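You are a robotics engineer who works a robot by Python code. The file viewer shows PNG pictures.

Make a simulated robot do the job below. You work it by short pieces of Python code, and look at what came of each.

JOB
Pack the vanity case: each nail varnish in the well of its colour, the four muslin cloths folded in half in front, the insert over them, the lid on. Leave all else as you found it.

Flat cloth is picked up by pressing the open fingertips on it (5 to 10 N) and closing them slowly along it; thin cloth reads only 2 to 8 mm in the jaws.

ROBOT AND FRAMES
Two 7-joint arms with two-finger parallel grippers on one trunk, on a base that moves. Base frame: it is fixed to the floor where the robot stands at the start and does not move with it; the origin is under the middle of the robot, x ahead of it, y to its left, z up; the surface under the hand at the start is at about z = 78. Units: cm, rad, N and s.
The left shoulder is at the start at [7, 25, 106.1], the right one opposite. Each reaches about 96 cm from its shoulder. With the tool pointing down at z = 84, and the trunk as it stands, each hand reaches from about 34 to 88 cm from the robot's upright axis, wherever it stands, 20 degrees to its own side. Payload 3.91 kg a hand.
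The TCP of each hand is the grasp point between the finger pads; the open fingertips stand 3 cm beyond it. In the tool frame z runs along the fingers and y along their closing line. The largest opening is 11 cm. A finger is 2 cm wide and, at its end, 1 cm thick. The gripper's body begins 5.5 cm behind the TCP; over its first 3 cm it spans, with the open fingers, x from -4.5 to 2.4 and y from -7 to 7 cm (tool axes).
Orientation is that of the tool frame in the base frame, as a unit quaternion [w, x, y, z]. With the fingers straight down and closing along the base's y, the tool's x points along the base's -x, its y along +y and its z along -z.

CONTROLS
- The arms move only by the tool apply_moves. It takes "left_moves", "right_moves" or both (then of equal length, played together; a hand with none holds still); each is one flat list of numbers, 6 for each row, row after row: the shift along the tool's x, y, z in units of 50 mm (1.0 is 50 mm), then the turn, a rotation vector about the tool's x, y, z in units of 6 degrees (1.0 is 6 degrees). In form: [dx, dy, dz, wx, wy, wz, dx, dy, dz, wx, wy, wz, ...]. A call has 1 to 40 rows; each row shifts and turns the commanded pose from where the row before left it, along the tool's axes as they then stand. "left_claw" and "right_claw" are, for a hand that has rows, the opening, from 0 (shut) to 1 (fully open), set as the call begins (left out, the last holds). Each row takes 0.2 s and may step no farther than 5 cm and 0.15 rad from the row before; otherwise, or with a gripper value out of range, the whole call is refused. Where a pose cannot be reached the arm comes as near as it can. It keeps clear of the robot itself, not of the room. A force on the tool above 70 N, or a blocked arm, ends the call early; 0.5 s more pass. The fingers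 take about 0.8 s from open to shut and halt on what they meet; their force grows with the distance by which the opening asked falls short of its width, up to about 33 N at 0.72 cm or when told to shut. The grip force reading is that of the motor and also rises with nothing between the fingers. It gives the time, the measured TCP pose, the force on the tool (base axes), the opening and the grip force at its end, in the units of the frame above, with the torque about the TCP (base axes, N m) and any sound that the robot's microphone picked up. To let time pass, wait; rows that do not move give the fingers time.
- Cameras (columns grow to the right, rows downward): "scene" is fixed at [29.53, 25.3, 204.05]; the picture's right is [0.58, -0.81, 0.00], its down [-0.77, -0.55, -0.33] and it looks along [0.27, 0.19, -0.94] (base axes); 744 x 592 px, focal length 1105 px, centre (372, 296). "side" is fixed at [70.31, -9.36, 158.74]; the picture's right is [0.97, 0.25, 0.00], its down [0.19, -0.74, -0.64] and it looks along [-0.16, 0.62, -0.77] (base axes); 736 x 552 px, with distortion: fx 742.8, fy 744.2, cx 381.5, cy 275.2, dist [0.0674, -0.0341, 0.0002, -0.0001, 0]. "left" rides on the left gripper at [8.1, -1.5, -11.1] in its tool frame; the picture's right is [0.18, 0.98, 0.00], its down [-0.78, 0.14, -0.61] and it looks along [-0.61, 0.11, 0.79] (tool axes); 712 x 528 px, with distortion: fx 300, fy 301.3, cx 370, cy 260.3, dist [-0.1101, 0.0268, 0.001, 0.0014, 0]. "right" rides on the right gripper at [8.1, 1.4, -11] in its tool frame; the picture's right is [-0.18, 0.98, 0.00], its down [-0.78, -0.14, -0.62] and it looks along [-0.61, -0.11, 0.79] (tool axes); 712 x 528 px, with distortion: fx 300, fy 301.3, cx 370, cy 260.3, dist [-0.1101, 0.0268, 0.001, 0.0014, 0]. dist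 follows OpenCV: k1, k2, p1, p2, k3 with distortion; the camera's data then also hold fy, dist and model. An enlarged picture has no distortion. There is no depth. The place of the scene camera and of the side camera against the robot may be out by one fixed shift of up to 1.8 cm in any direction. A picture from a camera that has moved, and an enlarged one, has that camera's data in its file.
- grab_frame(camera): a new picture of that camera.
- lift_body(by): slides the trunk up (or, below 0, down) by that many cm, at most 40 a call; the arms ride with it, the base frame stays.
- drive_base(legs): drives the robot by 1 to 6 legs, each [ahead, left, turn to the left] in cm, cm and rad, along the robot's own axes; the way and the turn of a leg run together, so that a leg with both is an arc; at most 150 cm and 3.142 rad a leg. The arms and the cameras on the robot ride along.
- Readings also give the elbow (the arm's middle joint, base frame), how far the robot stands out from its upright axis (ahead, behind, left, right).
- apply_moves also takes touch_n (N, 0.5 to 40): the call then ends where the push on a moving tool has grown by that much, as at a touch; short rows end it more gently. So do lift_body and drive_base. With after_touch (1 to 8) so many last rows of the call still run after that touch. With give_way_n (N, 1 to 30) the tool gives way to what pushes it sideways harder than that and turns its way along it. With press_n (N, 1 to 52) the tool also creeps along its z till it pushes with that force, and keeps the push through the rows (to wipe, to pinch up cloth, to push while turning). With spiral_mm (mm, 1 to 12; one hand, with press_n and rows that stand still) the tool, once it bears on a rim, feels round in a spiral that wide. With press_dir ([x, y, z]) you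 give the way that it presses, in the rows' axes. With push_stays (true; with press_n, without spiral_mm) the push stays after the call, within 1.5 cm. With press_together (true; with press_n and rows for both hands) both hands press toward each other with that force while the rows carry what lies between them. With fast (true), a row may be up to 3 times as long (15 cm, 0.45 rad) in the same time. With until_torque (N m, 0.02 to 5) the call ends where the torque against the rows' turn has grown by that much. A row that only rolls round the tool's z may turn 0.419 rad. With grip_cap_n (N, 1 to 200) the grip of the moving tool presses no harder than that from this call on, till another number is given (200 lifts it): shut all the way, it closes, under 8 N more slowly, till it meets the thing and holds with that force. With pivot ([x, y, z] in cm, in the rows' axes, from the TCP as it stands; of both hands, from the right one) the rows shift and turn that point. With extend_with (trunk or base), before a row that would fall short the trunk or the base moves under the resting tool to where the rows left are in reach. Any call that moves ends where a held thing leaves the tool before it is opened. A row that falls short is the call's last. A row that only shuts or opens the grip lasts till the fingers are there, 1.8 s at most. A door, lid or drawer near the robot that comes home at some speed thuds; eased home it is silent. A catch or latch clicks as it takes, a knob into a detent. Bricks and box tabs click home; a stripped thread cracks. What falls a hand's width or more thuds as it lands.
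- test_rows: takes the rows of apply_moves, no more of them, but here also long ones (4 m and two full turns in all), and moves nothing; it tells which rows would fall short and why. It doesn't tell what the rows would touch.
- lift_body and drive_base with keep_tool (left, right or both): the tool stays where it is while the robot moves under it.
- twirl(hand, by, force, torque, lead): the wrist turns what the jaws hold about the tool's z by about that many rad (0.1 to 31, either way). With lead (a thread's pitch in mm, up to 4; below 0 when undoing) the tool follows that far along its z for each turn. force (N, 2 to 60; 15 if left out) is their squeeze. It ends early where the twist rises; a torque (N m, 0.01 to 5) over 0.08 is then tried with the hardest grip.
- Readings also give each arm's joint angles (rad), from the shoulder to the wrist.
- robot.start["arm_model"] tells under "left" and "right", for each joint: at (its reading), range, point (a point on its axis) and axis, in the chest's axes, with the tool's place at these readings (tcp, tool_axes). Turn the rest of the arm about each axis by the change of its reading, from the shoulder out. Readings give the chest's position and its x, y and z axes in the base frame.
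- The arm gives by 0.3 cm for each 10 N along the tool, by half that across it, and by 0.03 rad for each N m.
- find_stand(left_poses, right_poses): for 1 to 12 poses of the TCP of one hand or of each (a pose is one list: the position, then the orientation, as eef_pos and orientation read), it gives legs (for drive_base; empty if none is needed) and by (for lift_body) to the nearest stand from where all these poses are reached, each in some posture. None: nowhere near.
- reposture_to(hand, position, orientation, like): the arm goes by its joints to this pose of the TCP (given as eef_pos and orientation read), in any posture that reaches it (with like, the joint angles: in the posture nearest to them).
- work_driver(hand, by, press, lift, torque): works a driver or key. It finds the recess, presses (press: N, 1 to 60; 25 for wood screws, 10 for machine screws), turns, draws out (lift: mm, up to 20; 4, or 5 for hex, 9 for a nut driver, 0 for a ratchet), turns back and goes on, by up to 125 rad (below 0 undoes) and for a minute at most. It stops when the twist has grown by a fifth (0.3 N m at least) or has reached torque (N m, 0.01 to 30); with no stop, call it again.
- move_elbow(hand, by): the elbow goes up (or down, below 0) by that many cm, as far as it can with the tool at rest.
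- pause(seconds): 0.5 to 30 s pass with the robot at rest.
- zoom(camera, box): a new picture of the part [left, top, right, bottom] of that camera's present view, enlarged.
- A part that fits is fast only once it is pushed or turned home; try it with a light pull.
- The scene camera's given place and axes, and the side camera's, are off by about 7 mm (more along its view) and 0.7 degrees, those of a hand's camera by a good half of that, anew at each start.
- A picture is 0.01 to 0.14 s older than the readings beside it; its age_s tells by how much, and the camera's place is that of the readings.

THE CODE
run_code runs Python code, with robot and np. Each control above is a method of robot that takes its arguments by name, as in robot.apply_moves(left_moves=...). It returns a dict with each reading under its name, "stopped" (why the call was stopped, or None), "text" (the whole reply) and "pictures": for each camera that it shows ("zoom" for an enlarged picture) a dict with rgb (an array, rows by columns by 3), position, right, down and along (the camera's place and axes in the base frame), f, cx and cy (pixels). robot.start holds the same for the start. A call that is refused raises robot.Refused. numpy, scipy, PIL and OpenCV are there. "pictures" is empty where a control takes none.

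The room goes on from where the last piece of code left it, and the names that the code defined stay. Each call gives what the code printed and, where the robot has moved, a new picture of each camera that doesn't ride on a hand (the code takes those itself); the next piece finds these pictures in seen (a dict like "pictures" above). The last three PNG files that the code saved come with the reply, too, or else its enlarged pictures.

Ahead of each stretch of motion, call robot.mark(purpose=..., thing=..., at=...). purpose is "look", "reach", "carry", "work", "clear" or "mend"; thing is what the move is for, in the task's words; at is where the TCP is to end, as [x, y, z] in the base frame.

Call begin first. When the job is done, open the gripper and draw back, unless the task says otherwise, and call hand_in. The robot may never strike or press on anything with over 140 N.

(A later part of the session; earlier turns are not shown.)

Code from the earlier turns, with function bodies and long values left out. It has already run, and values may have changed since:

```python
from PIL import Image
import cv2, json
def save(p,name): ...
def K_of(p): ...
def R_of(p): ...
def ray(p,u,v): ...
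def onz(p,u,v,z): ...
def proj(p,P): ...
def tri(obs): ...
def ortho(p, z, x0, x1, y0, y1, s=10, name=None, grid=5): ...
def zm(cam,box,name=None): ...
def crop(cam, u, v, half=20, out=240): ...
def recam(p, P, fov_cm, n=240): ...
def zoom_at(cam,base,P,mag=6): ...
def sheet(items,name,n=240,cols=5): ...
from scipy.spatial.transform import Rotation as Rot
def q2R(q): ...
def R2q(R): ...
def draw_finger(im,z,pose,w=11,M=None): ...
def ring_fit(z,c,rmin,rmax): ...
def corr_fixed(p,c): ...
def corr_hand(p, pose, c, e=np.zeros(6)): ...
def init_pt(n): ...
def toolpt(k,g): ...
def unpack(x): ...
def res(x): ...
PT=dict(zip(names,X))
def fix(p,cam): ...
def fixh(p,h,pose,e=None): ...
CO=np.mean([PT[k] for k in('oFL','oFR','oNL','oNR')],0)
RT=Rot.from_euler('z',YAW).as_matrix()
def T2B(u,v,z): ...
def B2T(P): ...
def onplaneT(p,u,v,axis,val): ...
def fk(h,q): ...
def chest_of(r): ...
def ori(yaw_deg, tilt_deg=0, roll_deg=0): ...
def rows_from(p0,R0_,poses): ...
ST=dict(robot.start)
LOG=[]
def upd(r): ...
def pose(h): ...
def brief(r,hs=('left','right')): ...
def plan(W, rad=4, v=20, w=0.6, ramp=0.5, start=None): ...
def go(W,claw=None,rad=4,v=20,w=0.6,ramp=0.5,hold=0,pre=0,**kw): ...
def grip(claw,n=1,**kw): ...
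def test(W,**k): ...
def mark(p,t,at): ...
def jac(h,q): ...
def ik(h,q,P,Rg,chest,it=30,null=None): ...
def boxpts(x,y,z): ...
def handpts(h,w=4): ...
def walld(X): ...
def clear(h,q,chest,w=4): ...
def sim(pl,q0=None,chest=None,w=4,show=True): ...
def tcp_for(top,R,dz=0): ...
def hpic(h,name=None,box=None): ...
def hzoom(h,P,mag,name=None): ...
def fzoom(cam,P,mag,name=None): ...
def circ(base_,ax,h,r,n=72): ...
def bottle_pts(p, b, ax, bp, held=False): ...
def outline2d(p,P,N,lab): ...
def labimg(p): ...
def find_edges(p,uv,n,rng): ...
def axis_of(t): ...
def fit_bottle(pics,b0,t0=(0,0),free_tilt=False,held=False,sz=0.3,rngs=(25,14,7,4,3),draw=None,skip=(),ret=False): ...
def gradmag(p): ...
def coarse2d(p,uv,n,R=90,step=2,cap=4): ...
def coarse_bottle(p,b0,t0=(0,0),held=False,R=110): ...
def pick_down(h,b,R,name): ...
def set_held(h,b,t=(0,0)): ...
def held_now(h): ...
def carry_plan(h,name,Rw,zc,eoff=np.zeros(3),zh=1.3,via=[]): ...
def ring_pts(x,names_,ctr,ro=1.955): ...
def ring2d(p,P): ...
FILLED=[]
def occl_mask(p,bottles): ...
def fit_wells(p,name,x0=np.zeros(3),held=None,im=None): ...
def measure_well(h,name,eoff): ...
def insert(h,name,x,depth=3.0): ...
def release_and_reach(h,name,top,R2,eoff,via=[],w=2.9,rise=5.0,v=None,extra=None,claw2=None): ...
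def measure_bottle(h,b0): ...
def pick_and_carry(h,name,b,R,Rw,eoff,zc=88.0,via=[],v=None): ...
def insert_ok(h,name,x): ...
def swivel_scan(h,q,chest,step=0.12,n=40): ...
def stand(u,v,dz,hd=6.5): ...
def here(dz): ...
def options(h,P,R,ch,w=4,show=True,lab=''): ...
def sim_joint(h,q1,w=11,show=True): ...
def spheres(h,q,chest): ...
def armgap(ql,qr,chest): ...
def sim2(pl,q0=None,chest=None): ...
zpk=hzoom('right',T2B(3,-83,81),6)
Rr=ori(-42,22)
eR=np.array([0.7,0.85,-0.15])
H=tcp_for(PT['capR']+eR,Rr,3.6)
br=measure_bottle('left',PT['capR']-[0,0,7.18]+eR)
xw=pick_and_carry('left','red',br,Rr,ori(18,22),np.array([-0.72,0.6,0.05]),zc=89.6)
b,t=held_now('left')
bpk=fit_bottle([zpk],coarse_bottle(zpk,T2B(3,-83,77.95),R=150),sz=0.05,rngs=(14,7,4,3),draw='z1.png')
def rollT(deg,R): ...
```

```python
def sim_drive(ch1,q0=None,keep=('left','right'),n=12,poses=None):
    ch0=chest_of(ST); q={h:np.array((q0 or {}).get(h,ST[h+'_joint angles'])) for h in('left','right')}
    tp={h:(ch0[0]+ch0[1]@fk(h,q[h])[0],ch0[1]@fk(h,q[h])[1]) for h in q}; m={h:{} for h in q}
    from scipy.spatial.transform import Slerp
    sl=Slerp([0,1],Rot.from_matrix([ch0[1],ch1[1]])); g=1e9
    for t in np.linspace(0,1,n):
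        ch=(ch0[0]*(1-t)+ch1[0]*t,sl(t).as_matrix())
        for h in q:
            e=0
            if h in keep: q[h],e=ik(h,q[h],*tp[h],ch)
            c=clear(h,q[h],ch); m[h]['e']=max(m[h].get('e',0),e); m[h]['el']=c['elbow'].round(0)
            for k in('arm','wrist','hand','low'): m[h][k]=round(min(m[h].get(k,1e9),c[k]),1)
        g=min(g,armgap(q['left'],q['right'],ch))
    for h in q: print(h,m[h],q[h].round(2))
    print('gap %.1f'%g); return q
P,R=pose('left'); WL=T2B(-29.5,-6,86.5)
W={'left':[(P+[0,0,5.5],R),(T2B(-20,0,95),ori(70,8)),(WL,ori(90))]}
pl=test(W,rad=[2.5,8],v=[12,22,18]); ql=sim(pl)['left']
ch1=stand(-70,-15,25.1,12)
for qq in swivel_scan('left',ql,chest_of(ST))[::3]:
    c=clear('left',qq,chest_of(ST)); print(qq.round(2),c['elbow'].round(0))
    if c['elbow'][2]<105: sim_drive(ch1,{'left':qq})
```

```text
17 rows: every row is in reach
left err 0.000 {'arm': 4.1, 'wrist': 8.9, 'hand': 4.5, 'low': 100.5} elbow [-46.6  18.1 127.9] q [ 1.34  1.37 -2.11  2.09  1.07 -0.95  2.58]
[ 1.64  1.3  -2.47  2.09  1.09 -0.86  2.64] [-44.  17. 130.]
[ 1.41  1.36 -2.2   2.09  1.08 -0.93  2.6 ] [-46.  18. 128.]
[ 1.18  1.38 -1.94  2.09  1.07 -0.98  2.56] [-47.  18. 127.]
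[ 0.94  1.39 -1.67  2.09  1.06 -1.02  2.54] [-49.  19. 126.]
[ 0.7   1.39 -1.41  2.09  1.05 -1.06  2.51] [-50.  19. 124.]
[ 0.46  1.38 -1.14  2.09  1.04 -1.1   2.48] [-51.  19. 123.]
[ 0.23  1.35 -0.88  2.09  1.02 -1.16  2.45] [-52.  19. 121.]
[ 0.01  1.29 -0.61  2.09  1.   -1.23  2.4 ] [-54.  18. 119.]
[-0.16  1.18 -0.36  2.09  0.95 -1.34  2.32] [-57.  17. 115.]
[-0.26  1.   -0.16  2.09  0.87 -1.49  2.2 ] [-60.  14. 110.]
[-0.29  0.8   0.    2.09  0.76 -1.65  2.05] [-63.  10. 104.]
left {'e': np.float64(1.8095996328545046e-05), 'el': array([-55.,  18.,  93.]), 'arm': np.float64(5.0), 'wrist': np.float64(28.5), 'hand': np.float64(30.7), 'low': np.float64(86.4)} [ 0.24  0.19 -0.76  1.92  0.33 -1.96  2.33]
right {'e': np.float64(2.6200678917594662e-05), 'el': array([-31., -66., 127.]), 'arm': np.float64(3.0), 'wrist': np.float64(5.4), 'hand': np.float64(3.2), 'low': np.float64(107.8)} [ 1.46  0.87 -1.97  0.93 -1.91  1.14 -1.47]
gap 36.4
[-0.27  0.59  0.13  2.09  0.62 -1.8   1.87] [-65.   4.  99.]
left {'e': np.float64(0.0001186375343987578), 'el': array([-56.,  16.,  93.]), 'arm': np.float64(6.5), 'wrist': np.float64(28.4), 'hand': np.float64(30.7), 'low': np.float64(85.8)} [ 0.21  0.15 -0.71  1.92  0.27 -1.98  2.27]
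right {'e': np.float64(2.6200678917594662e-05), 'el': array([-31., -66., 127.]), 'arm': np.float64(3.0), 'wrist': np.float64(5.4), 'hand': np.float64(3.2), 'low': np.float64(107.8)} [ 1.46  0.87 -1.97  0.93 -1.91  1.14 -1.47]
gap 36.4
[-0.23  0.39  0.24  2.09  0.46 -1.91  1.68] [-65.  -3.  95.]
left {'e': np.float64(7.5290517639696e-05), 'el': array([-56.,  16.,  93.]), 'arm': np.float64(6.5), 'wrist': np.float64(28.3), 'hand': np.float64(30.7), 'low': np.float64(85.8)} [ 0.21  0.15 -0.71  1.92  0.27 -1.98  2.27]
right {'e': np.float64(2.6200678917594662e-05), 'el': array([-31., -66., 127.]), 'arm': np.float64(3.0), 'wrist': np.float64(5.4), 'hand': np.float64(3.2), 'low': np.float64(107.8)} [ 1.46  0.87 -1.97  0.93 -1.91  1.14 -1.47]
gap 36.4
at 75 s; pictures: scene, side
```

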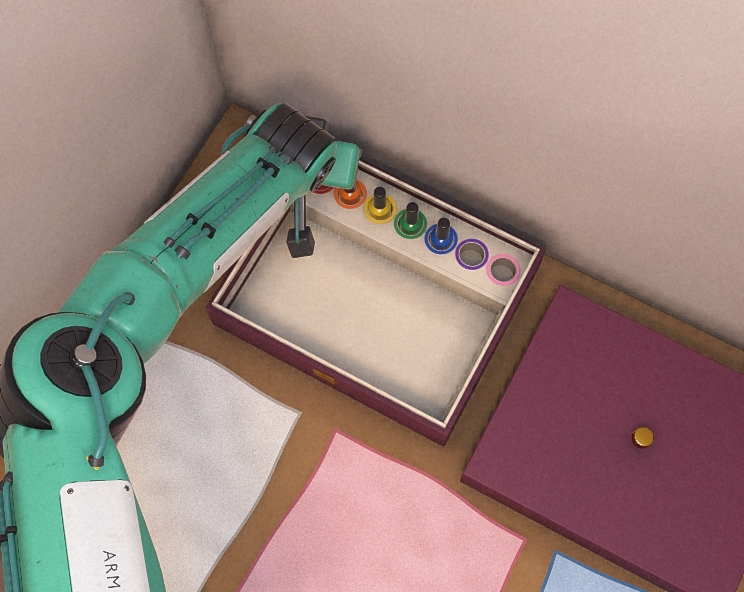

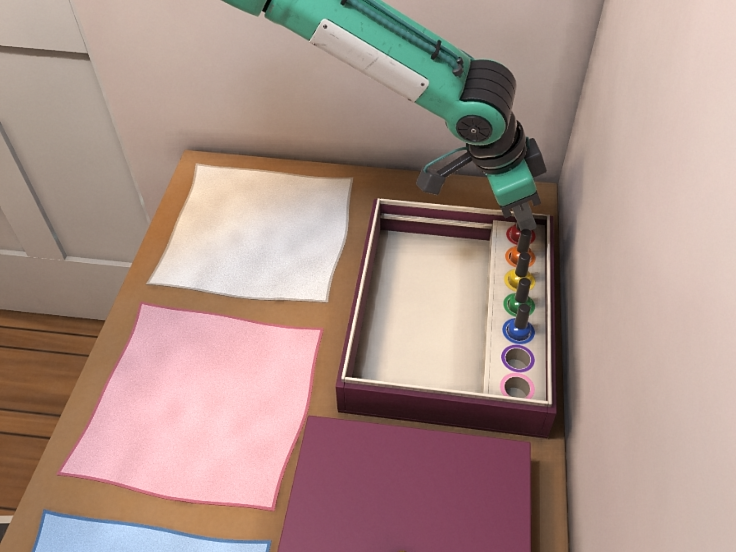

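```python
P,R=pose('left'); WL=T2B(-28,-6,87); RWL=rollT(15,ori(85))
W={'left':[(P+[0,0,5.5],R),(T2B(-19,0,95),rollT(10,ori(65,8))),(WL,RWL)]}
pl=test(W,rad=[2.5,8],v=[12,22,18]); ql=sim(pl)['left']
mark('clear','red nail varnish',WL)
r=go(W,claw={'left':2.5},rad=[2.5,8],v=[12,22,18],pre=3); brief(r,['left']); FILLED.append('red')
sc=swivel_scan('left',ST['left_joint angles'],chest_of(ST))
for qq in sc[::2]:
    c=clear('left',qq,chest_of(ST))
    if c['elbow'][2]<103: print(qq.round(2),c['elbow'].round(0)); sim_drive(ch1,{'left':qq})
```

```text
16 rows: every row is in reach
left err 0.000 {'arm': 3.5, 'wrist': 8.9, 'hand': 4.5, 'low': 100.4} elbow [-48.7  18.8 127.9] q [ 1.28  1.42 -2.11  2.16  0.68 -0.84  2.74]
stopped: None t 80.0
  left T [-28.05  -5.82  87.05] F [0.3, -0.1, 0.0] w 2.51 g 0.2 elbowT [-49.5  19.  127.9] q [1.225, 1.431, -2.047, 2.168, 0.686, -0.848, 2.717]
[-0.39  0.63  0.16  2.17  0.56 -1.5   1.82] [-68.   5. 101.]
left {'e': np.float64(1.256905435174834e-05), 'el': array([-61.,  14.,  92.]), 'arm': np.float64(9.1), 'wrist': np.float64(28.3), 'hand': np.float64(30.4), 'low': np.float64(84.9)} [ 0.09  0.12 -0.67  2.02  0.01 -1.8   2.06]
right {'e': np.float64(2.0176556130498587e-05), 'el': array([-31., -66., 128.]), 'arm': np.float64(3.2), 'wrist': np.float64(5.4), 'hand': np.float64(3.2), 'low': np.float64(107.9)} [ 1.46  0.87 -1.97  0.93 -1.91  1.14 -1.47]
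gap 36.4
[-0.36  0.48  0.23  2.17  0.49 -1.58  1.68] [-69.   1.  98.]
left {'e': np.float64(1.2078227681418715e-05), 'el': array([-63.,  11.,  91.]), 'arm': np.float64(13.0), 'wrist': np.float64(28.3), 'hand': np.float64(30.4), 'low': np.float64(84.5)} [ 0.03  0.03 -0.59  2.02 -0.08 -1.79  1.95]
right {'e': np.float64(2.0176556130498587e-05), 'el': array([-31., -66., 128.]), 'arm': np.float64(3.2), 'wrist': np.float64(5.4), 'hand': np.float64(3.2), 'low': np.float64(107.9)} [ 1.46  0.87 -1.97  0.93 -1.91  1.14 -1.47]
gap 36.4
[-0.32  0.34  0.3   2.17  0.42 -1.65  1.54] [-69.  -4.  95.]
left {'e': np.float64(1.207822655212946e-05), 'el': array([-65.,   7.,  91.]), 'arm': np.float64(14.8), 'wrist': np.float64(28.2), 'hand': np.float64(30.4), 'low': np.float64(84.4)} [-0.03 -0.06 -0.51  2.02 -0.17 -1.78  1.83]
right {'e': np.float64(2.0176556130498587e-05), 'el': array([-31., -66., 128.]), 'arm': np.float64(3.2), 'wrist': np.float64(5.4), 'hand': np.float64(3.2), 'low': np.float64(107.9)} [ 1.46  0.87 -1.97  0.93 -1.91  1.14 -1.47]
gap 36.2
[-0.27  0.21  0.38  2.17  0.33 -1.71  1.39] [-68. -10.  93.]
left {'e': np.float64(1.2078224896328038e-05), 'el': array([-67.,   2.,  92.]), 'arm': np.float64(14.8), 'wrist': np.float64(28.2), 'hand': np.float64(30.4), 'low': np.float64(84.5)} [-0.09 -0.18 -0.43  2.02 -0.27 -1.75  1.69]
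right {'e': np.float64(2.0176556130498587e-05), 'el': array([-31., -66., 128.]), 'arm': np.float64(3.2), 'wrist': np.float64(5.4), 'hand': np.float64(3.2), 'low': np.float64(107.9)} [ 1.46  0.87 -1.97  0.93 -1.91  1.14 -1.47]
gap 35.4
[-0.21  0.08  0.46  2.17  0.24 -1.75  1.25] [-66. -15.  92.]
left {'e': np.float64(1.207822267280297e-05), 'el': array([-68.,  -2.,  93.]), 'arm': np.float64(14.8), 'wrist': np.float64(28.2), 'hand': np.float64(30.4), 'low': np.float64(84.7)} [-0.14 -0.3  -0.34  2.02 -0.38 -1.7   1.55]
right {'e': np.float64(2.0176556130498587e-05), 'el': array([-31., -66., 128.]), 'arm': np.float64(3.2), 'wrist': np.float64(5.4), 'hand': np.float64(3.2), 'low': np.float64(107.9)} [ 1.46  0.87 -1.97  0.93 -1.91  1.14 -1.47]
gap 33.9
[-0.15 -0.04  0.54  2.17  0.15 -1.78  1.1 ] [-65. -20.  91.]
left {'e': np.float64(4.71246360275953e-05), 'el': array([-68.,  -5.,  94.]), 'arm': np.float64(14.8), 'wrist': np.float64(28.2), 'hand': np.float64(30.4), 'low': np.float64(84.6)} [-0.17 -0.37 -0.3   2.02 -0.43 -1.67  1.48]
right {'e': np.float64(2.0176556130498587e-05), 'el': array([-31., -66., 128.]), 'arm': np.float64(3.2), 'wrist': np.float64(5.4), 'hand': np.float64(3.2), 'low': np.float64(107.9)} [ 1.46  0.87 -1.97  0.93 -1.91  1.14 -1.47]
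gap 32.7
at 80 s; pictures: scene, side
```

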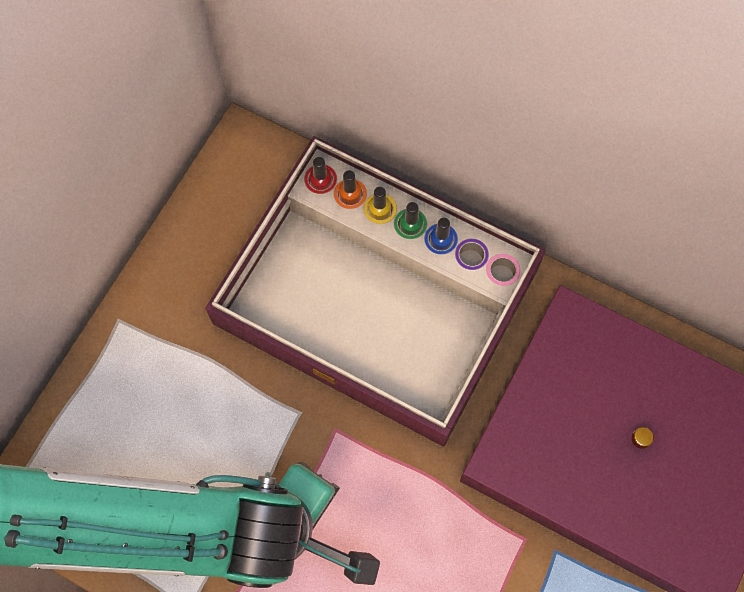

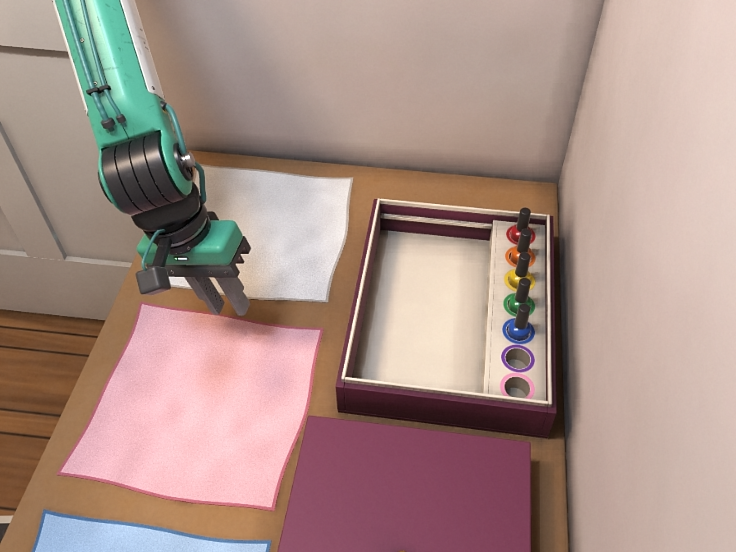

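```python
mark('reach','pink nail varnish',tcp_for(bpk[0]+[0,0,7.18],ori(-55,30)))
r=upd(robot.move_elbow(hand='left',by=-30)); brief(r,['left'])
sim_drive(ch1)
def leg_to(u,v,hd):
    x,y,h=ST['robot x, y, heading']; d=T2B(u,v,0)[:2]-[x,y]; th=np.radians(hd)-h; a=h+th/2
    al=np.array([[np.cos(a),np.sin(a)],[-np.sin(a),np.cos(a)]])@d/np.sinc(th/2/np.pi); return [float(al[0]),float(al[1]),float(th)]
print(ST['robot x, y, heading'],B2T([*ST['robot x, y, heading'][:2],0]),leg_to(-70.8,-15,12),ST['stands out'])
```

```text
stopped: None t 83.8
  left T [-28.02  -5.87  87.04] F [0.4, 0.0, 0.1] w 2.51 g 0.0 elbowT [-64.9  12.9 108.1] q [-0.417, 0.911, -0.007, 2.164, 0.658, -1.328, 2.075]
left {'e': np.float64(2.3003203770599613e-05), 'el': array([-57.,  19.,  93.]), 'arm': np.float64(3.5), 'wrist': np.float64(28.6), 'hand': np.float64(30.5), 'low': np.float64(86.3)} [ 0.2   0.23 -0.81  2.01  0.14 -1.79  2.25]
right {'e': np.float64(2.0558593911346178e-05), 'el': array([-31., -66., 127.]), 'arm': np.float64(3.2), 'wrist': np.float64(5.4), 'hand': np.float64(3.2), 'low': np.float64(107.7)} [ 1.46  0.87 -1.97  0.93 -1.9   1.14 -1.47]
gap 36.4
[-0.36, -0.26, -0.001] [-70.649 -43.656   0.   ] [-0.4166217474338657, 28.70666865283866, 0.21043951023931956] [83.0, 29.0, 65.0, 40.0]
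at 84 s; pictures: scene, side
```

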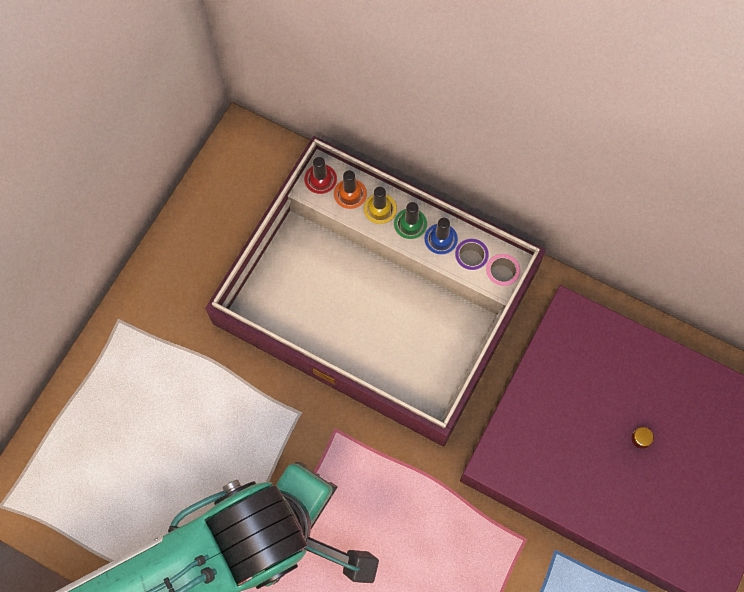

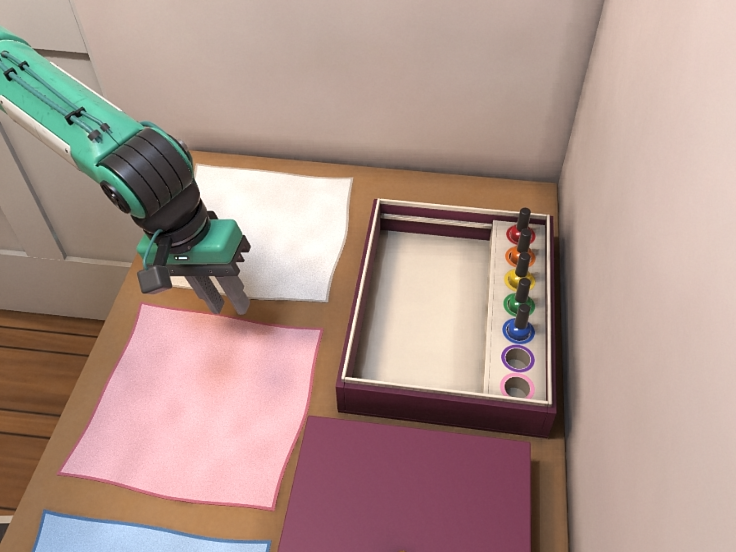

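```python
print(LOG[-1]['text'][:300])
r=upd(robot.move_elbow(hand='left',by=-11)); brief(r,['left']); print(r['text'][:200])
sim_drive(ch1)
```

```text
t: 83.8
left_eef_pos: [37.72, 42.11, 87.04]
left_orientation: [-0.099, 0.71, -0.693, 0.079]
left_contact_force: [0.4, 0.0, 0.1]
left_wrist_torque: [0.01, 0.07, -0.01]
left_gripper_width: 2.51
left_gripper_force: 0.0
left_joint angles: [-0.417, 0.911, -0.007, 2.164, 0.658, -1.328, 2.075]
left_elbow: 
stopped: None t 85.3
  left T [-28.07  -5.89  87.06] F [0.3, -0.1, 0.0] w 2.51 g 0.1 elbowT [-68.8   0.2  97.2] q [-0.356, 0.468, 0.237, 2.168, 0.489, -1.59, 1.67]
t: 85.3
left_eef_pos: [37.67, 42.08, 87.06]
left_orientation: [-0.099, 0.709, -0.693, 0.082]
left_contact_force: [0.3, -0.1, 0.0]
left_wrist_torque: [0.02, 0.05, 0.01]
left_gripper_width: 2.51
left_gr
left {'e': np.float64(9.958891306875254e-06), 'el': array([-63.,  11.,  91.]), 'arm': np.float64(13.4), 'wrist': np.float64(28.3), 'hand': np.float64(30.5), 'low': np.float64(84.5)} [ 0.02  0.03 -0.59  2.02 -0.09 -1.79  1.95]
right {'e': np.float64(2.0483840294123942e-05), 'el': array([-31., -66., 128.]), 'arm': np.float64(3.2), 'wrist': np.float64(5.4), 'hand': np.float64(3.2), 'low': np.float64(107.9)} [ 1.46  0.87 -1.97  0.94 -1.91  1.14 -1.47]
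gap 36.4
at 85 s; pictures: scene, side
```

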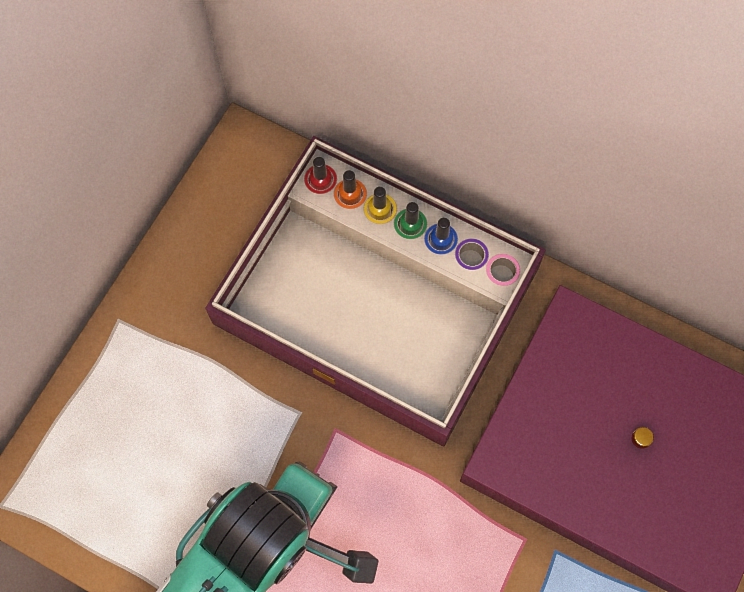

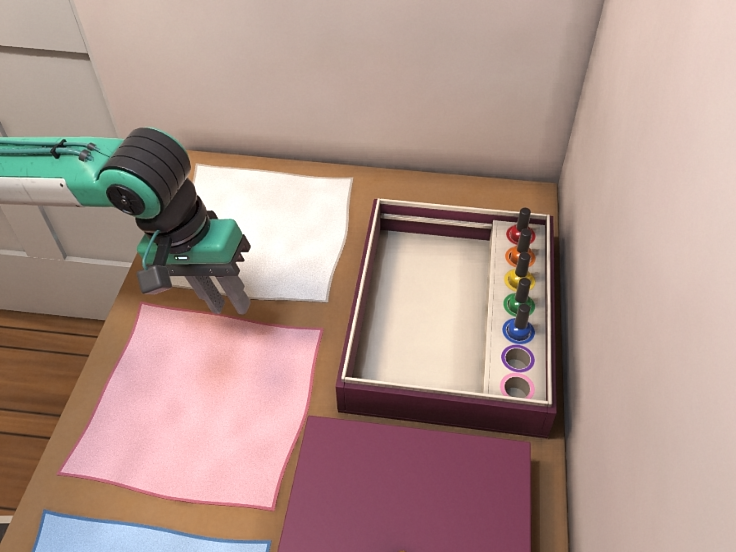

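```python
leg=leg_to(-70.8,-15.5,12)
r=upd(robot.drive_base(legs=[leg],keep_tool='both')); brief(r); print(ST['robot x, y, heading'],B2T([*ST['robot x, y, heading'][:2],0]),ST['stands out'],ST['chest position'])
print(r['text'][:200])
z=hzoom('right',bpk[0]+[0,0,3],5); b2_=fit_bottle([z],coarse_bottle(z,bpk[0],R=150),sz=0.05,rngs=(14,7,4,3),draw='z1.png'); print('pink',B2T(b2_[0]),b2_[2],(b2_[0]-bpk[0]))
```

```text
stopped: None t 91.8
  left T [-28.06  -5.77  87.1 ] F [0.5, 0.0, -0.2] w 2.51 g 0.1 elbowT [-63.3  10.4  91.2] q [0.021, 0.016, -0.578, 2.014, -0.099, -1.794, 1.929]
  right T [  5.37 -72.82  96.01] F [0.3, 0.1, 0.0] w 2.86 g 0.0 elbowT [-31.5 -65.9 127.3] q [1.452, 0.874, -1.937, 0.935, -1.922, 1.147, -1.477]
[-3.73, 28.51, 0.205] [-70.74 -14.69   0.  ] [75.0, 29.0, 32.0, 68.0] [-2.93, 28.17, 131.19]
t: 91.8
left_eef_pos: [37.67, 42.2, 87.1]
left_orientation: [-0.1, 0.709, -0.694, 0.078]
left_contact_force: [0.5, 0.0, -0.2]
left_wrist_torque: [0.0, 0.06, 0.0]
left_gripper_width: 2.51
left_gripper_
pink [  3.479 -83.553  78.062] 0.53 [-0.011  0.02   0.109]
at 92 s; pictures: scene, side, z1.png
```

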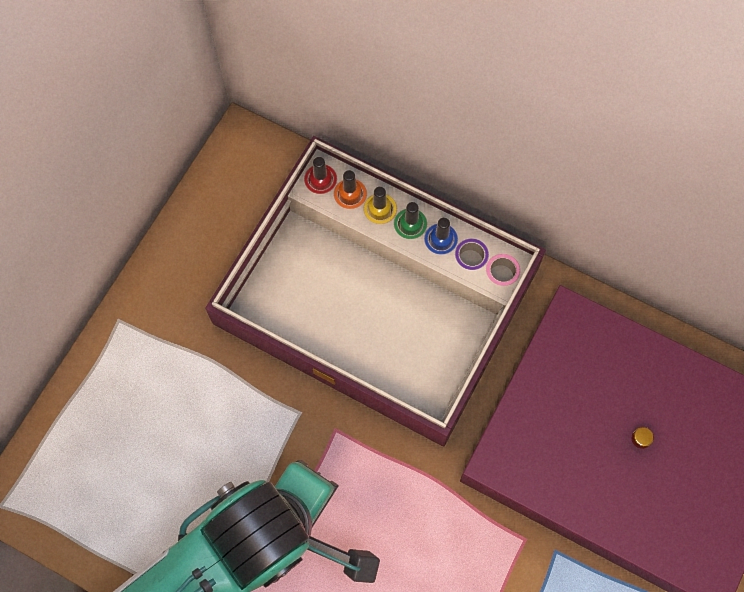

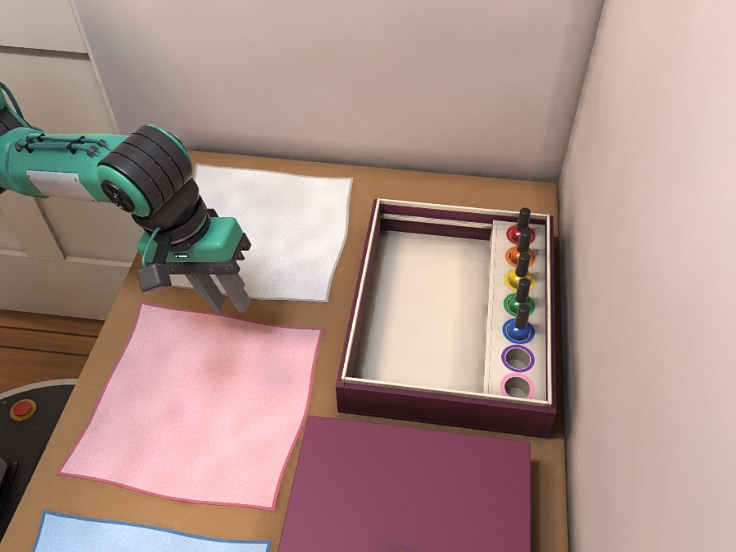

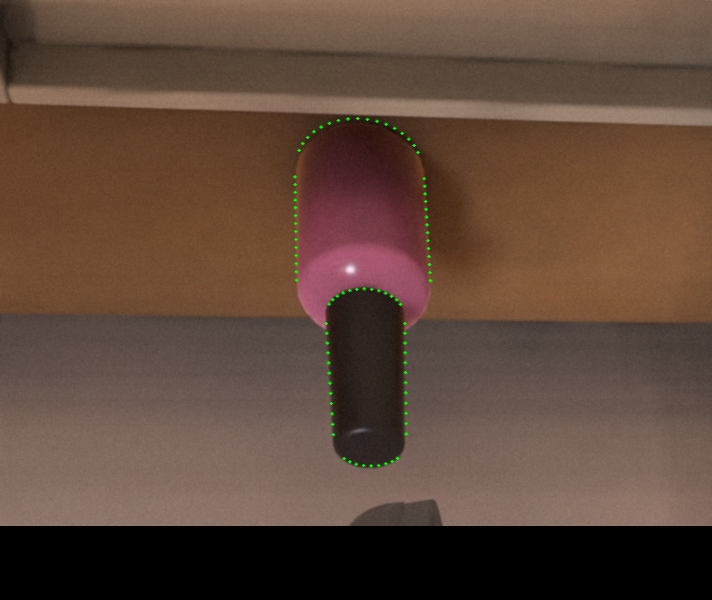

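```python
Rp=ori(-55,30); top=b2_[0]+[0,0,7.18]; H=tcp_for(top,Rp,3.6); Tg=tcp_for(top,Rp)
Rw=ori(20,30); Tw=tcp_for(PT['w_pink']+[0,0,4.7],Rw)
pl=test({'right':[(H,Rp),(Tg,Rp),(Tg+[0,0,9],Rp),(Tw+[0,0,8],Rw),(Tw,Rw)]},rad=1,v=25); sim(pl); sim2(pl)
W={'right':[(H+[0,0,2]+RT@np.array([0,1,0]),Rp),(H,Rp)]}
mark('reach','pink nail varnish',Tg)
r=go(W,rad=3,v=[16,10]); brief(r,['right'])
bp_=measure_bottle('right',b2_[0])
```

```text
24 rows: every row is in reach
right err 0.000 {'arm': 6.7, 'wrist': 6.1, 'hand': 3.2, 'low': 98.4} elbow [-22.2 -41.6 121.1] q [ 1.33  0.19 -1.93  1.01 -2.01  0.72 -2.25]
arm gap min 16.7 end 16.7
stopped: None t 94.3
  right T [  2.98 -82.72  89.39] F [0.1, -0.5, -0.5] w 2.86 g 0.1 elbowT [-34.9 -68.4 123.7] q [1.283, 0.962, -1.895, 0.78, -1.824, 0.766, -1.965]
(array([ 77.809, -31.594,  78.073]), array([-0., -0.]), 0.66) off [ 0.   -0.09  0.01]
at 94 s; pictures: scene, side, z1.png
```

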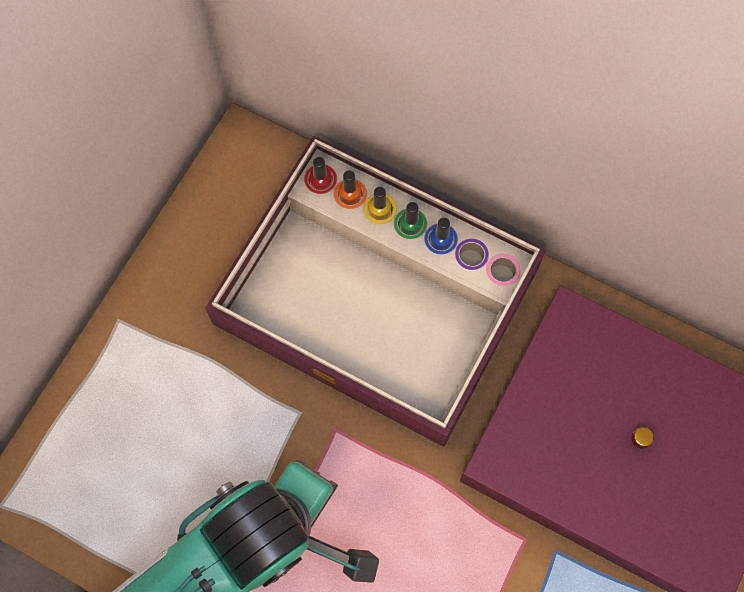

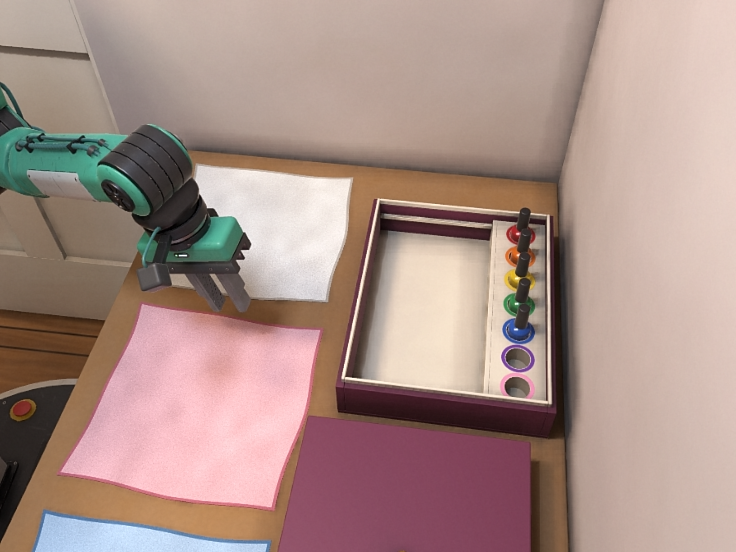

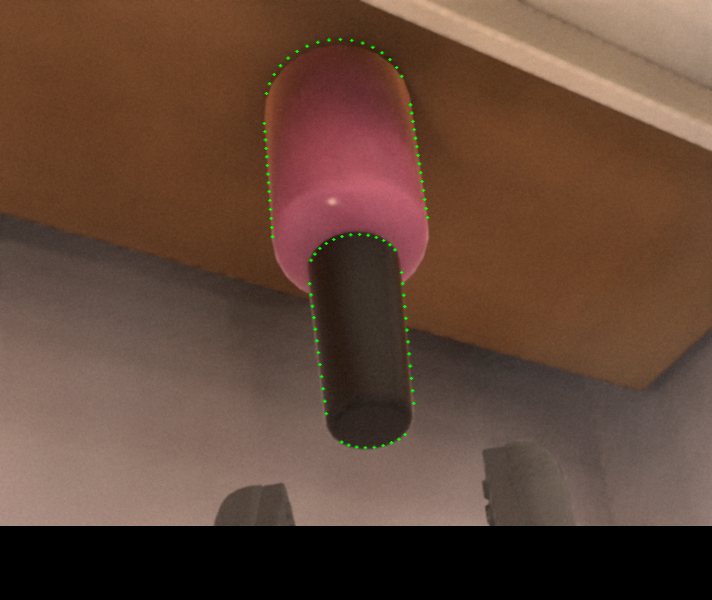

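```python
def pick_and_carry(h,name,b,R,Rw,eoff,zc=88.0,via=[],v=None,zh=1.3):
    pick_down(h,b,R,name)
    assert 1.1<ST[h+'_gripper_width']<1.7
    z=hzoom(h,b+[0,0,3.5],3.5); bb,tt,e=fit_bottle([z],b,free_tilt=True,held=True,sz=0.05,rngs=(12,7,4,3)); print('in hand',(bb-b).round(2),tt,e); set_held(h,bb,tt)
    W,Hw=carry_plan(h,name,Rw,zc,eoff=eoff,via=via,zh=zh); v=v or [14]+[22]*(1+len(via))+[10]
    pl=test(W,rad=3,v=v); sim(pl,w=1.5)
    mark('carry',name+' nail varnish',Hw-[0,0,2.3+zh])
    r=go(W,rad=3,v=v); brief(r,[h])
    return measure_well(h,name,eoff)
xw=pick_and_carry('right','pink',bp_,Rp,ori(15,30),np.array([0.,0,0]),zc=88.5,zh=2.2)
```

```text
stopped: None t 95.6
  right T [  2.95 -82.88  85.65] F [0.0, 0.0, -0.3] w 2.86 g 0.0 elbowT [-33.8 -66.6 121. ] q [1.199, 0.895, -1.88, 0.661, -1.785, 0.707, -2.009]
aim [  2.954 -82.901  85.712]
stopped: None t 96.7
  right T [  2.97 -82.89  85.66] F [0.3, -0.5, 0.1] w 1.4 g 18.0 elbowT [-33.7 -66.5 121. ] q [1.197, 0.894, -1.874, 0.654, -1.777, 0.71, -2.021]
in hand [-0.03 -0.    0.22] [-0.035  0.056] 0.51
24 rows: every row is in reach
right err 0.000 {'arm': 10.1, 'wrist': 8.4, 'hand': 4.1, 'low': 97.7} elbow [-21.8 -42.5 123.4] q [ 1.39  0.22 -1.89  1.09 -2.04  0.83 -2.14]
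stopped: None t 102.6
  right T [  7.54 -12.42  92.62] F [0.0, -0.2, -0.8] w 1.4 g 18.4 elbowT [-21.9 -42.7 123.7] q [1.391, 0.232, -1.887, 1.115, -2.058, 0.829, -2.126]
bottle moved in hand [ 0.06 -0.02 -0.  ] tilt [-0.062 -0.019] 0.47 | wells off [ 0.134 -0.284  0.14   0.003 -0.008 -0.009] 0.03 | bottle - well (T) [0.07 0.26 2.14]
at 103 s; pictures: scene, side, w.png
```

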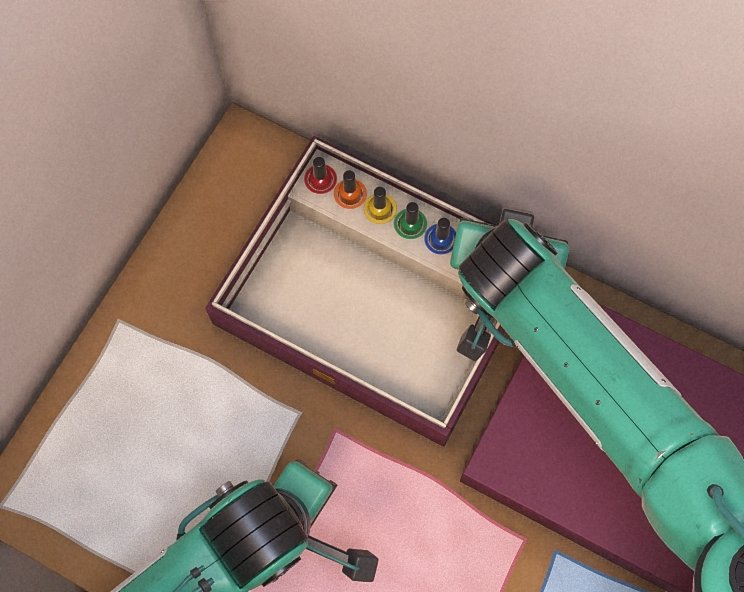

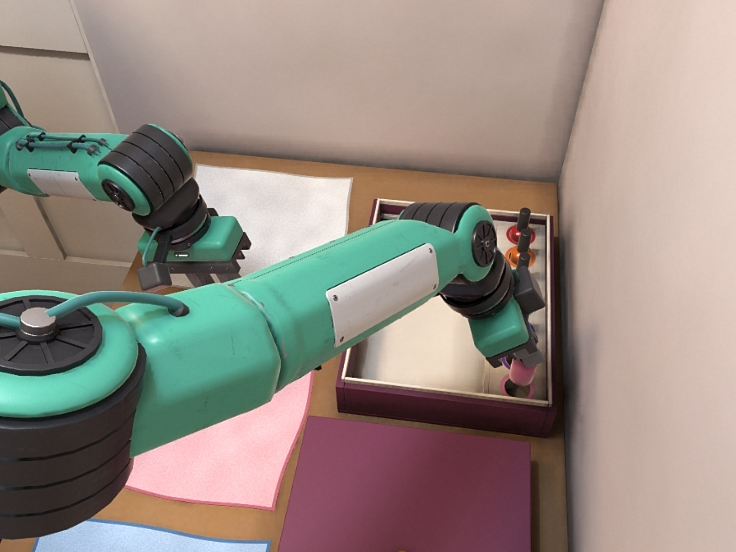

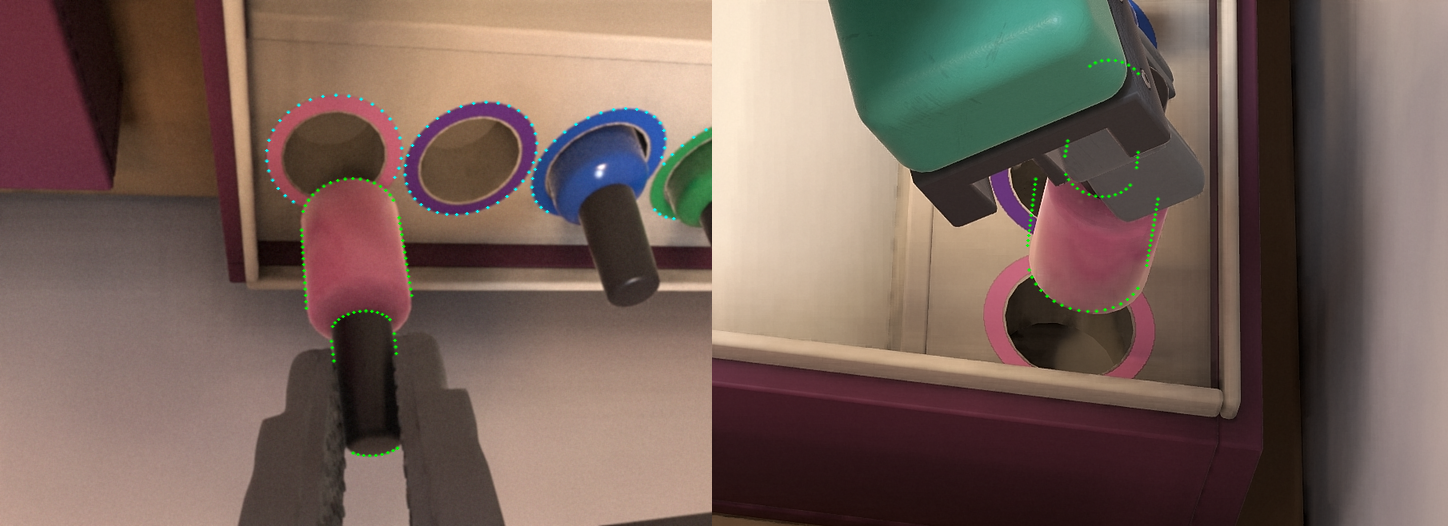

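```python
b,t=held_now('right'); set_held('right',b,(0,0))
insert_ok('right','pink',xw)
Rq=ori(-25,25); eP=np.array([0.2,0,0.05])
release_and_reach('right','purple',PT['capP'],Rq,eP,w=2.5,rise=5.5); FILLED.append('pink')
bq=measure_bottle('right',PT['capP']-[0,0,7.18]+eP)
aR2=hpic('right','z2.png'); poseR_purple=pose('right')
```

```text
stopped: stopped in row 11 (right hand): the force on the tool changed by as much as was asked; the commanded pose now lies on the row's line, as far along as the tool got t 105.6
  right T [  7.52 -12.6   88.26] F [0.2, 0.5, 0.3] w 1.4 g 18.3 elbowT [-22.4 -41.5 121. ] q [1.325, 0.202, -1.902, 1.033, -2.084, 0.768, -2.133]
base below ring [ 0.04  0.1  -2.22]
20 rows: every row is in reach
right err 0.000 {'arm': 7.1, 'wrist': 9.3, 'hand': 3.9, 'low': 100.2} elbow [-44.8 -75.8 128.2] q [ 1.41  1.29 -2.04  1.5  -2.06  0.68 -2.05]
stopped: None t 111.4
  right T [ -8.59 -71.62  89.35] F [0.1, -0.1, 0.0] w 2.51 g 0.0 elbowT [-45.3 -75.8 128.4] q [1.405, 1.297, -2.032, 1.513, -2.072, 0.681, -2.033]
(array([ 65.277, -21.652,  78.103]), array([-0., -0.]), 0.47) off [-0.06 -0.36  0.1 ]
at 111 s; pictures: scene, side, z1.png, z2.png
```

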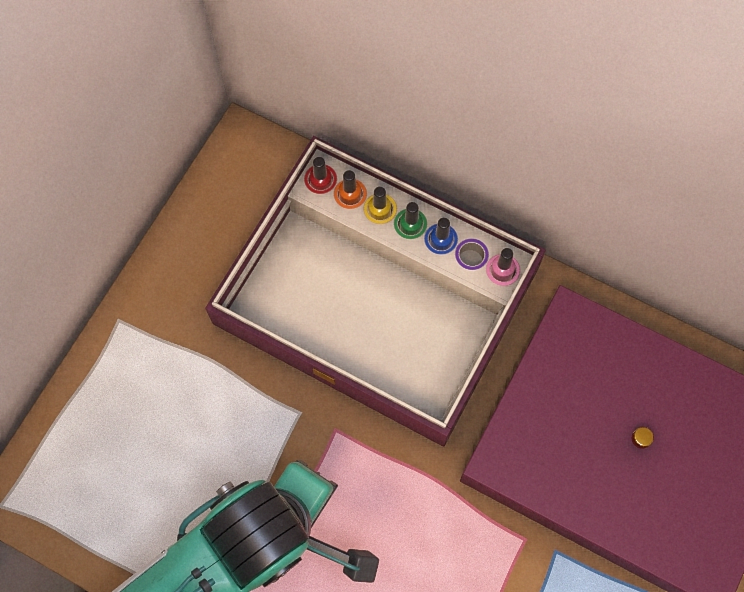

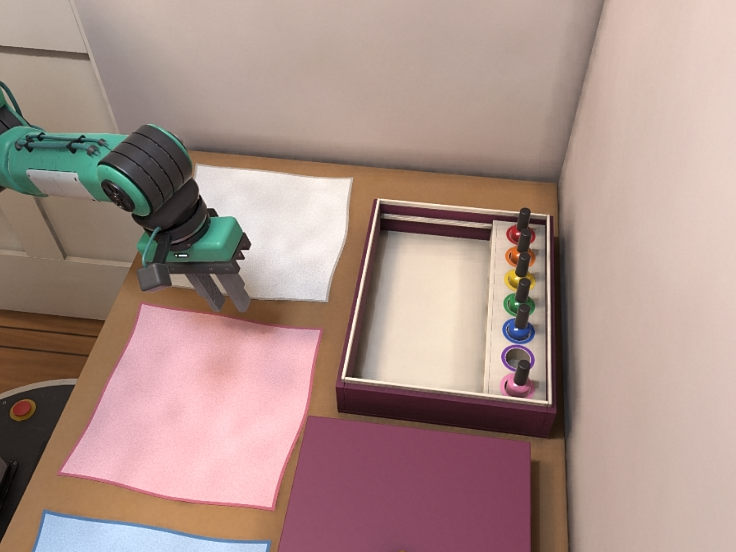

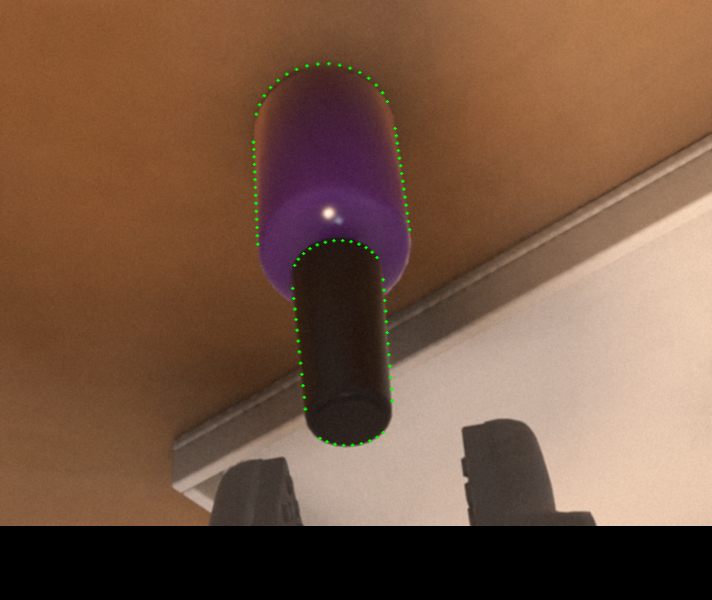

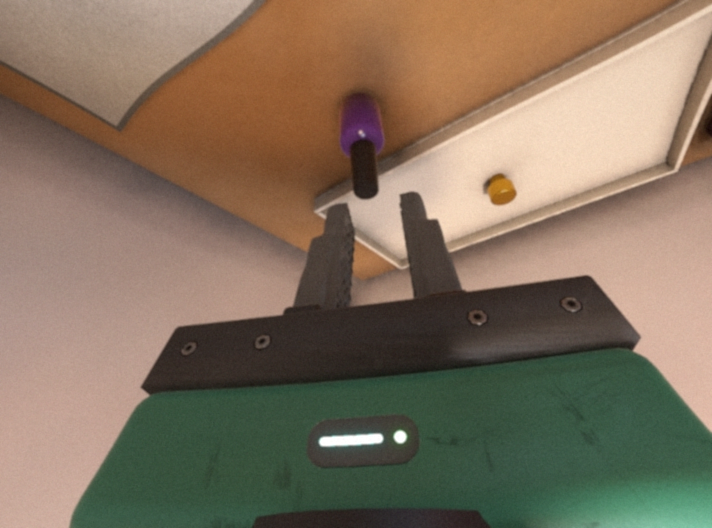

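```python
zi1=hzoom('right',T2B(4.4,-66,80),6); zi2=hzoom('right',T2B(3,-66,79),1.6)
xw=pick_and_carry('right','purple',bq,Rq,ori(12,25),np.array([0.1,-0.28,0.14]),zc=89.8)
```

```text
stopped: None t 112.9
  right T [ -8.53 -72.    85.9 ] F [0.2, -0.1, -0.1] w 2.51 g 0.0 elbowT [-43.8 -75.  127.1] q [1.332, 1.25, -2.04, 1.443, -2.098, 0.604, -2.0]
aim [ -8.545 -72.02   85.815]
stopped: None t 113.8
  right T [ -8.6  -71.97  85.85] F [0.2, -0.2, -0.4] w 1.4 g 17.3 elbowT [-43.9 -75.  127.1] q [1.333, 1.25, -2.039, 1.443, -2.089, 0.606, -2.009]
in hand [0.01 0.05 0.01] [-0.021  0.005] 0.44
24 rows: every row is in reach
right err 0.000 {'arm': 6.1, 'wrist': 7.9, 'hand': 4.3, 'low': 98.6} elbow [-22.  -37.3 122.3] q [ 1.36  0.09 -1.85  0.91 -1.93  0.92 -2.22]
stopped: None t 119.6
  right T [ 7.83 -8.62 92.  ] F [0.1, -0.3, -0.7] w 1.4 g 17.3 elbowT [-22.  -37.6 122.4] q [1.365, 0.105, -1.845, 0.941, -1.946, 0.915, -2.203]
bottle moved in hand [-0.04 -0.05  0.23] tilt [-0.057 -0.023] 0.56 | wells off [ 0.144 -0.312  0.063  0.01  -0.011 -0.004] 0.02 | bottle - well (T) [ 0.21 -0.05  1.46]
at 120 s; pictures: scene, side, w.png
```

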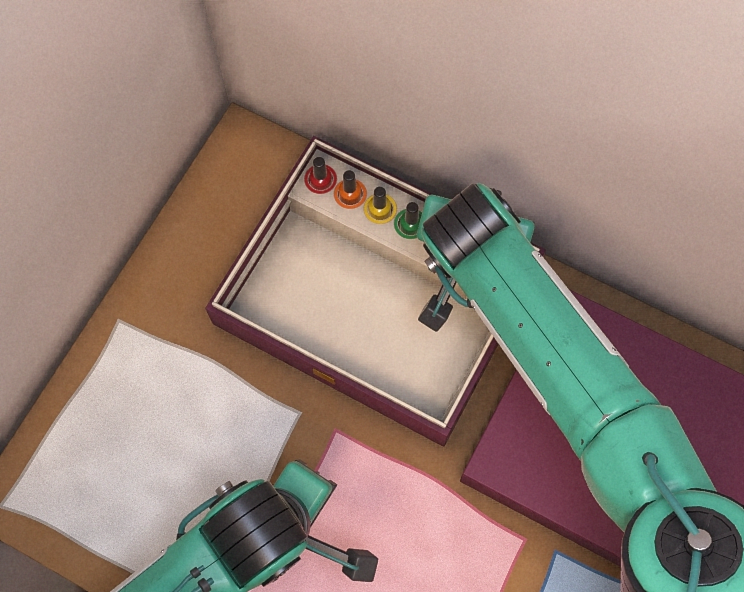

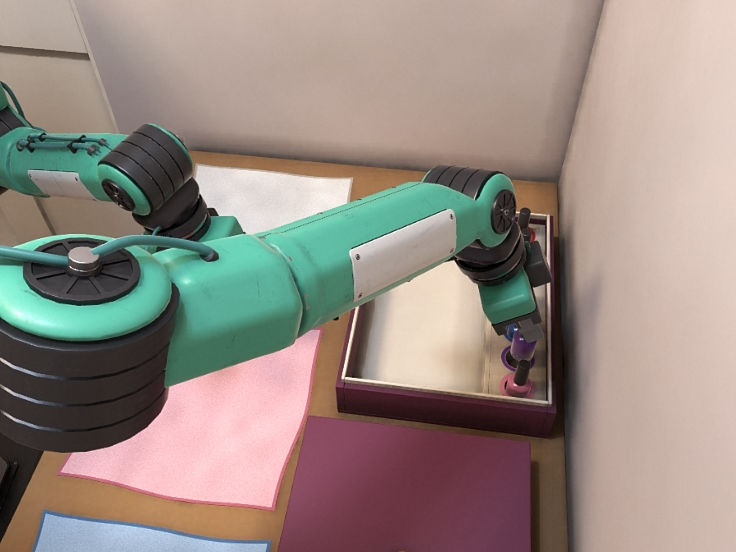

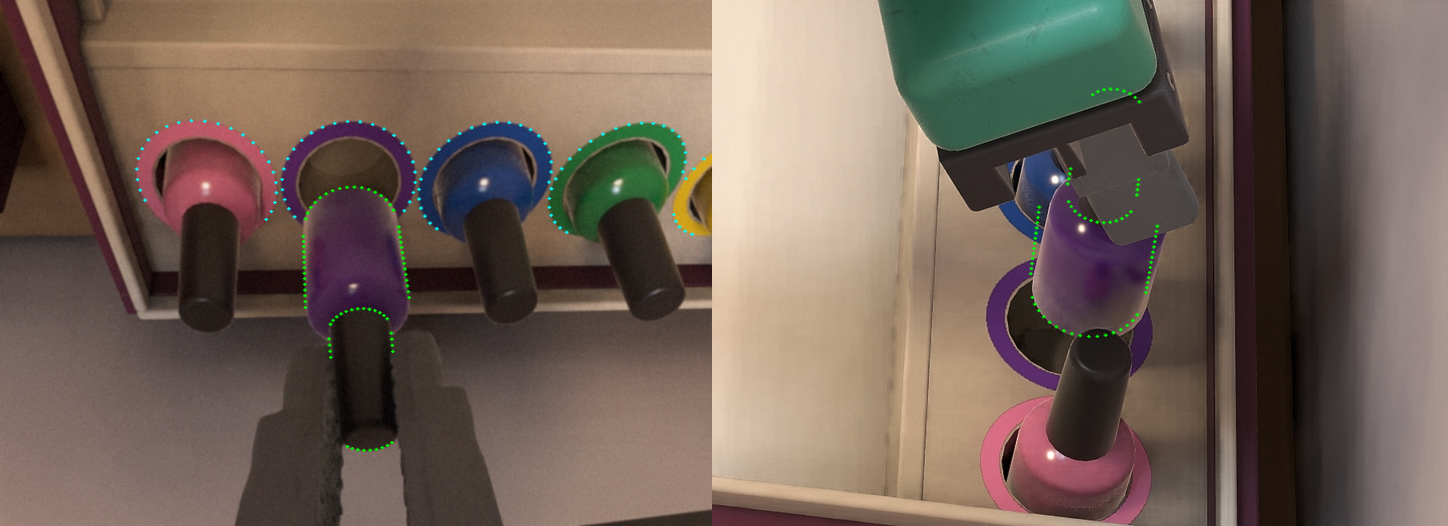

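```python
b,t=held_now('right'); set_held('right',b+0.04*RT[:,0],(0,0))
insert_ok('right','purple',xw)
def orthoT(p,z,u0,u1,v0,v1,s=20,name=None,grid=5):
    us=u1-np.arange(int((u1-u0)*s))/s; vs=v1-np.arange(int((v1-v0)*s))/s
    U,V=np.meshgrid(us,vs,indexing='ij'); X=np.stack([U,V,np.full_like(U,z)],-1)@RT.T+CO; uv=proj(p,X).astype(np.float32)
    im=cv2.remap(np.ascontiguousarray(p['rgb']),uv[...,0],uv[...,1],cv2.INTER_CUBIC)
    if grid:
        ov=im.copy()
        for x in np.arange(np.ceil(u0/grid)*grid,u1,grid): r_=int(round((u1-x)*s)); cv2.line(ov,(0,r_),(im.shape[1],r_),(0,255,255),1)
        for y in np.arange(np.ceil(v0/grid)*grid,v1,grid): c=int(round((v1-y)*s)); cv2.line(ov,(c,0),(c,im.shape[0]),(0,255,255),1)
        im=cv2.addWeighted(ov,0.3,im,0.7,0)
        for x in np.arange(np.ceil(u0/grid)*grid,u1,grid): cv2.putText(im,'%g'%x,(0,int((u1-x)*s)-2),0,0.45,(0,120,0),1)
        for y in np.arange(np.ceil(v0/grid)*grid,v1,grid): cv2.putText(im,'%g'%y,(int((v1-y)*s)+1,12),0,0.45,(0,120,0),1)
    if name: Image.fromarray(im).save(name)
    return im
zc=fzoom('scene',T2B(-29.5,13,78),2.1); orthoT(zc,78.1,-45,-14,-3,28,28,'z1.png')
```

```text
stopped: stopped in row 9 (right hand): the force on the tool changed by as much as was asked; the commanded pose now lies on the row's line, as far along as the tool got t 122.1
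  right T [ 7.58 -8.61 88.34] F [-0.5, 0.1, 0.9] w 1.4 g 18.2 elbowT [-22.6 -36.5 120.2] q [1.309, 0.075, -1.859, 0.871, -1.962, 0.866, -2.215]
base below ring [ 0.01 -0.04 -2.2 ]
at 122 s; pictures: scene, side, z1.png
```

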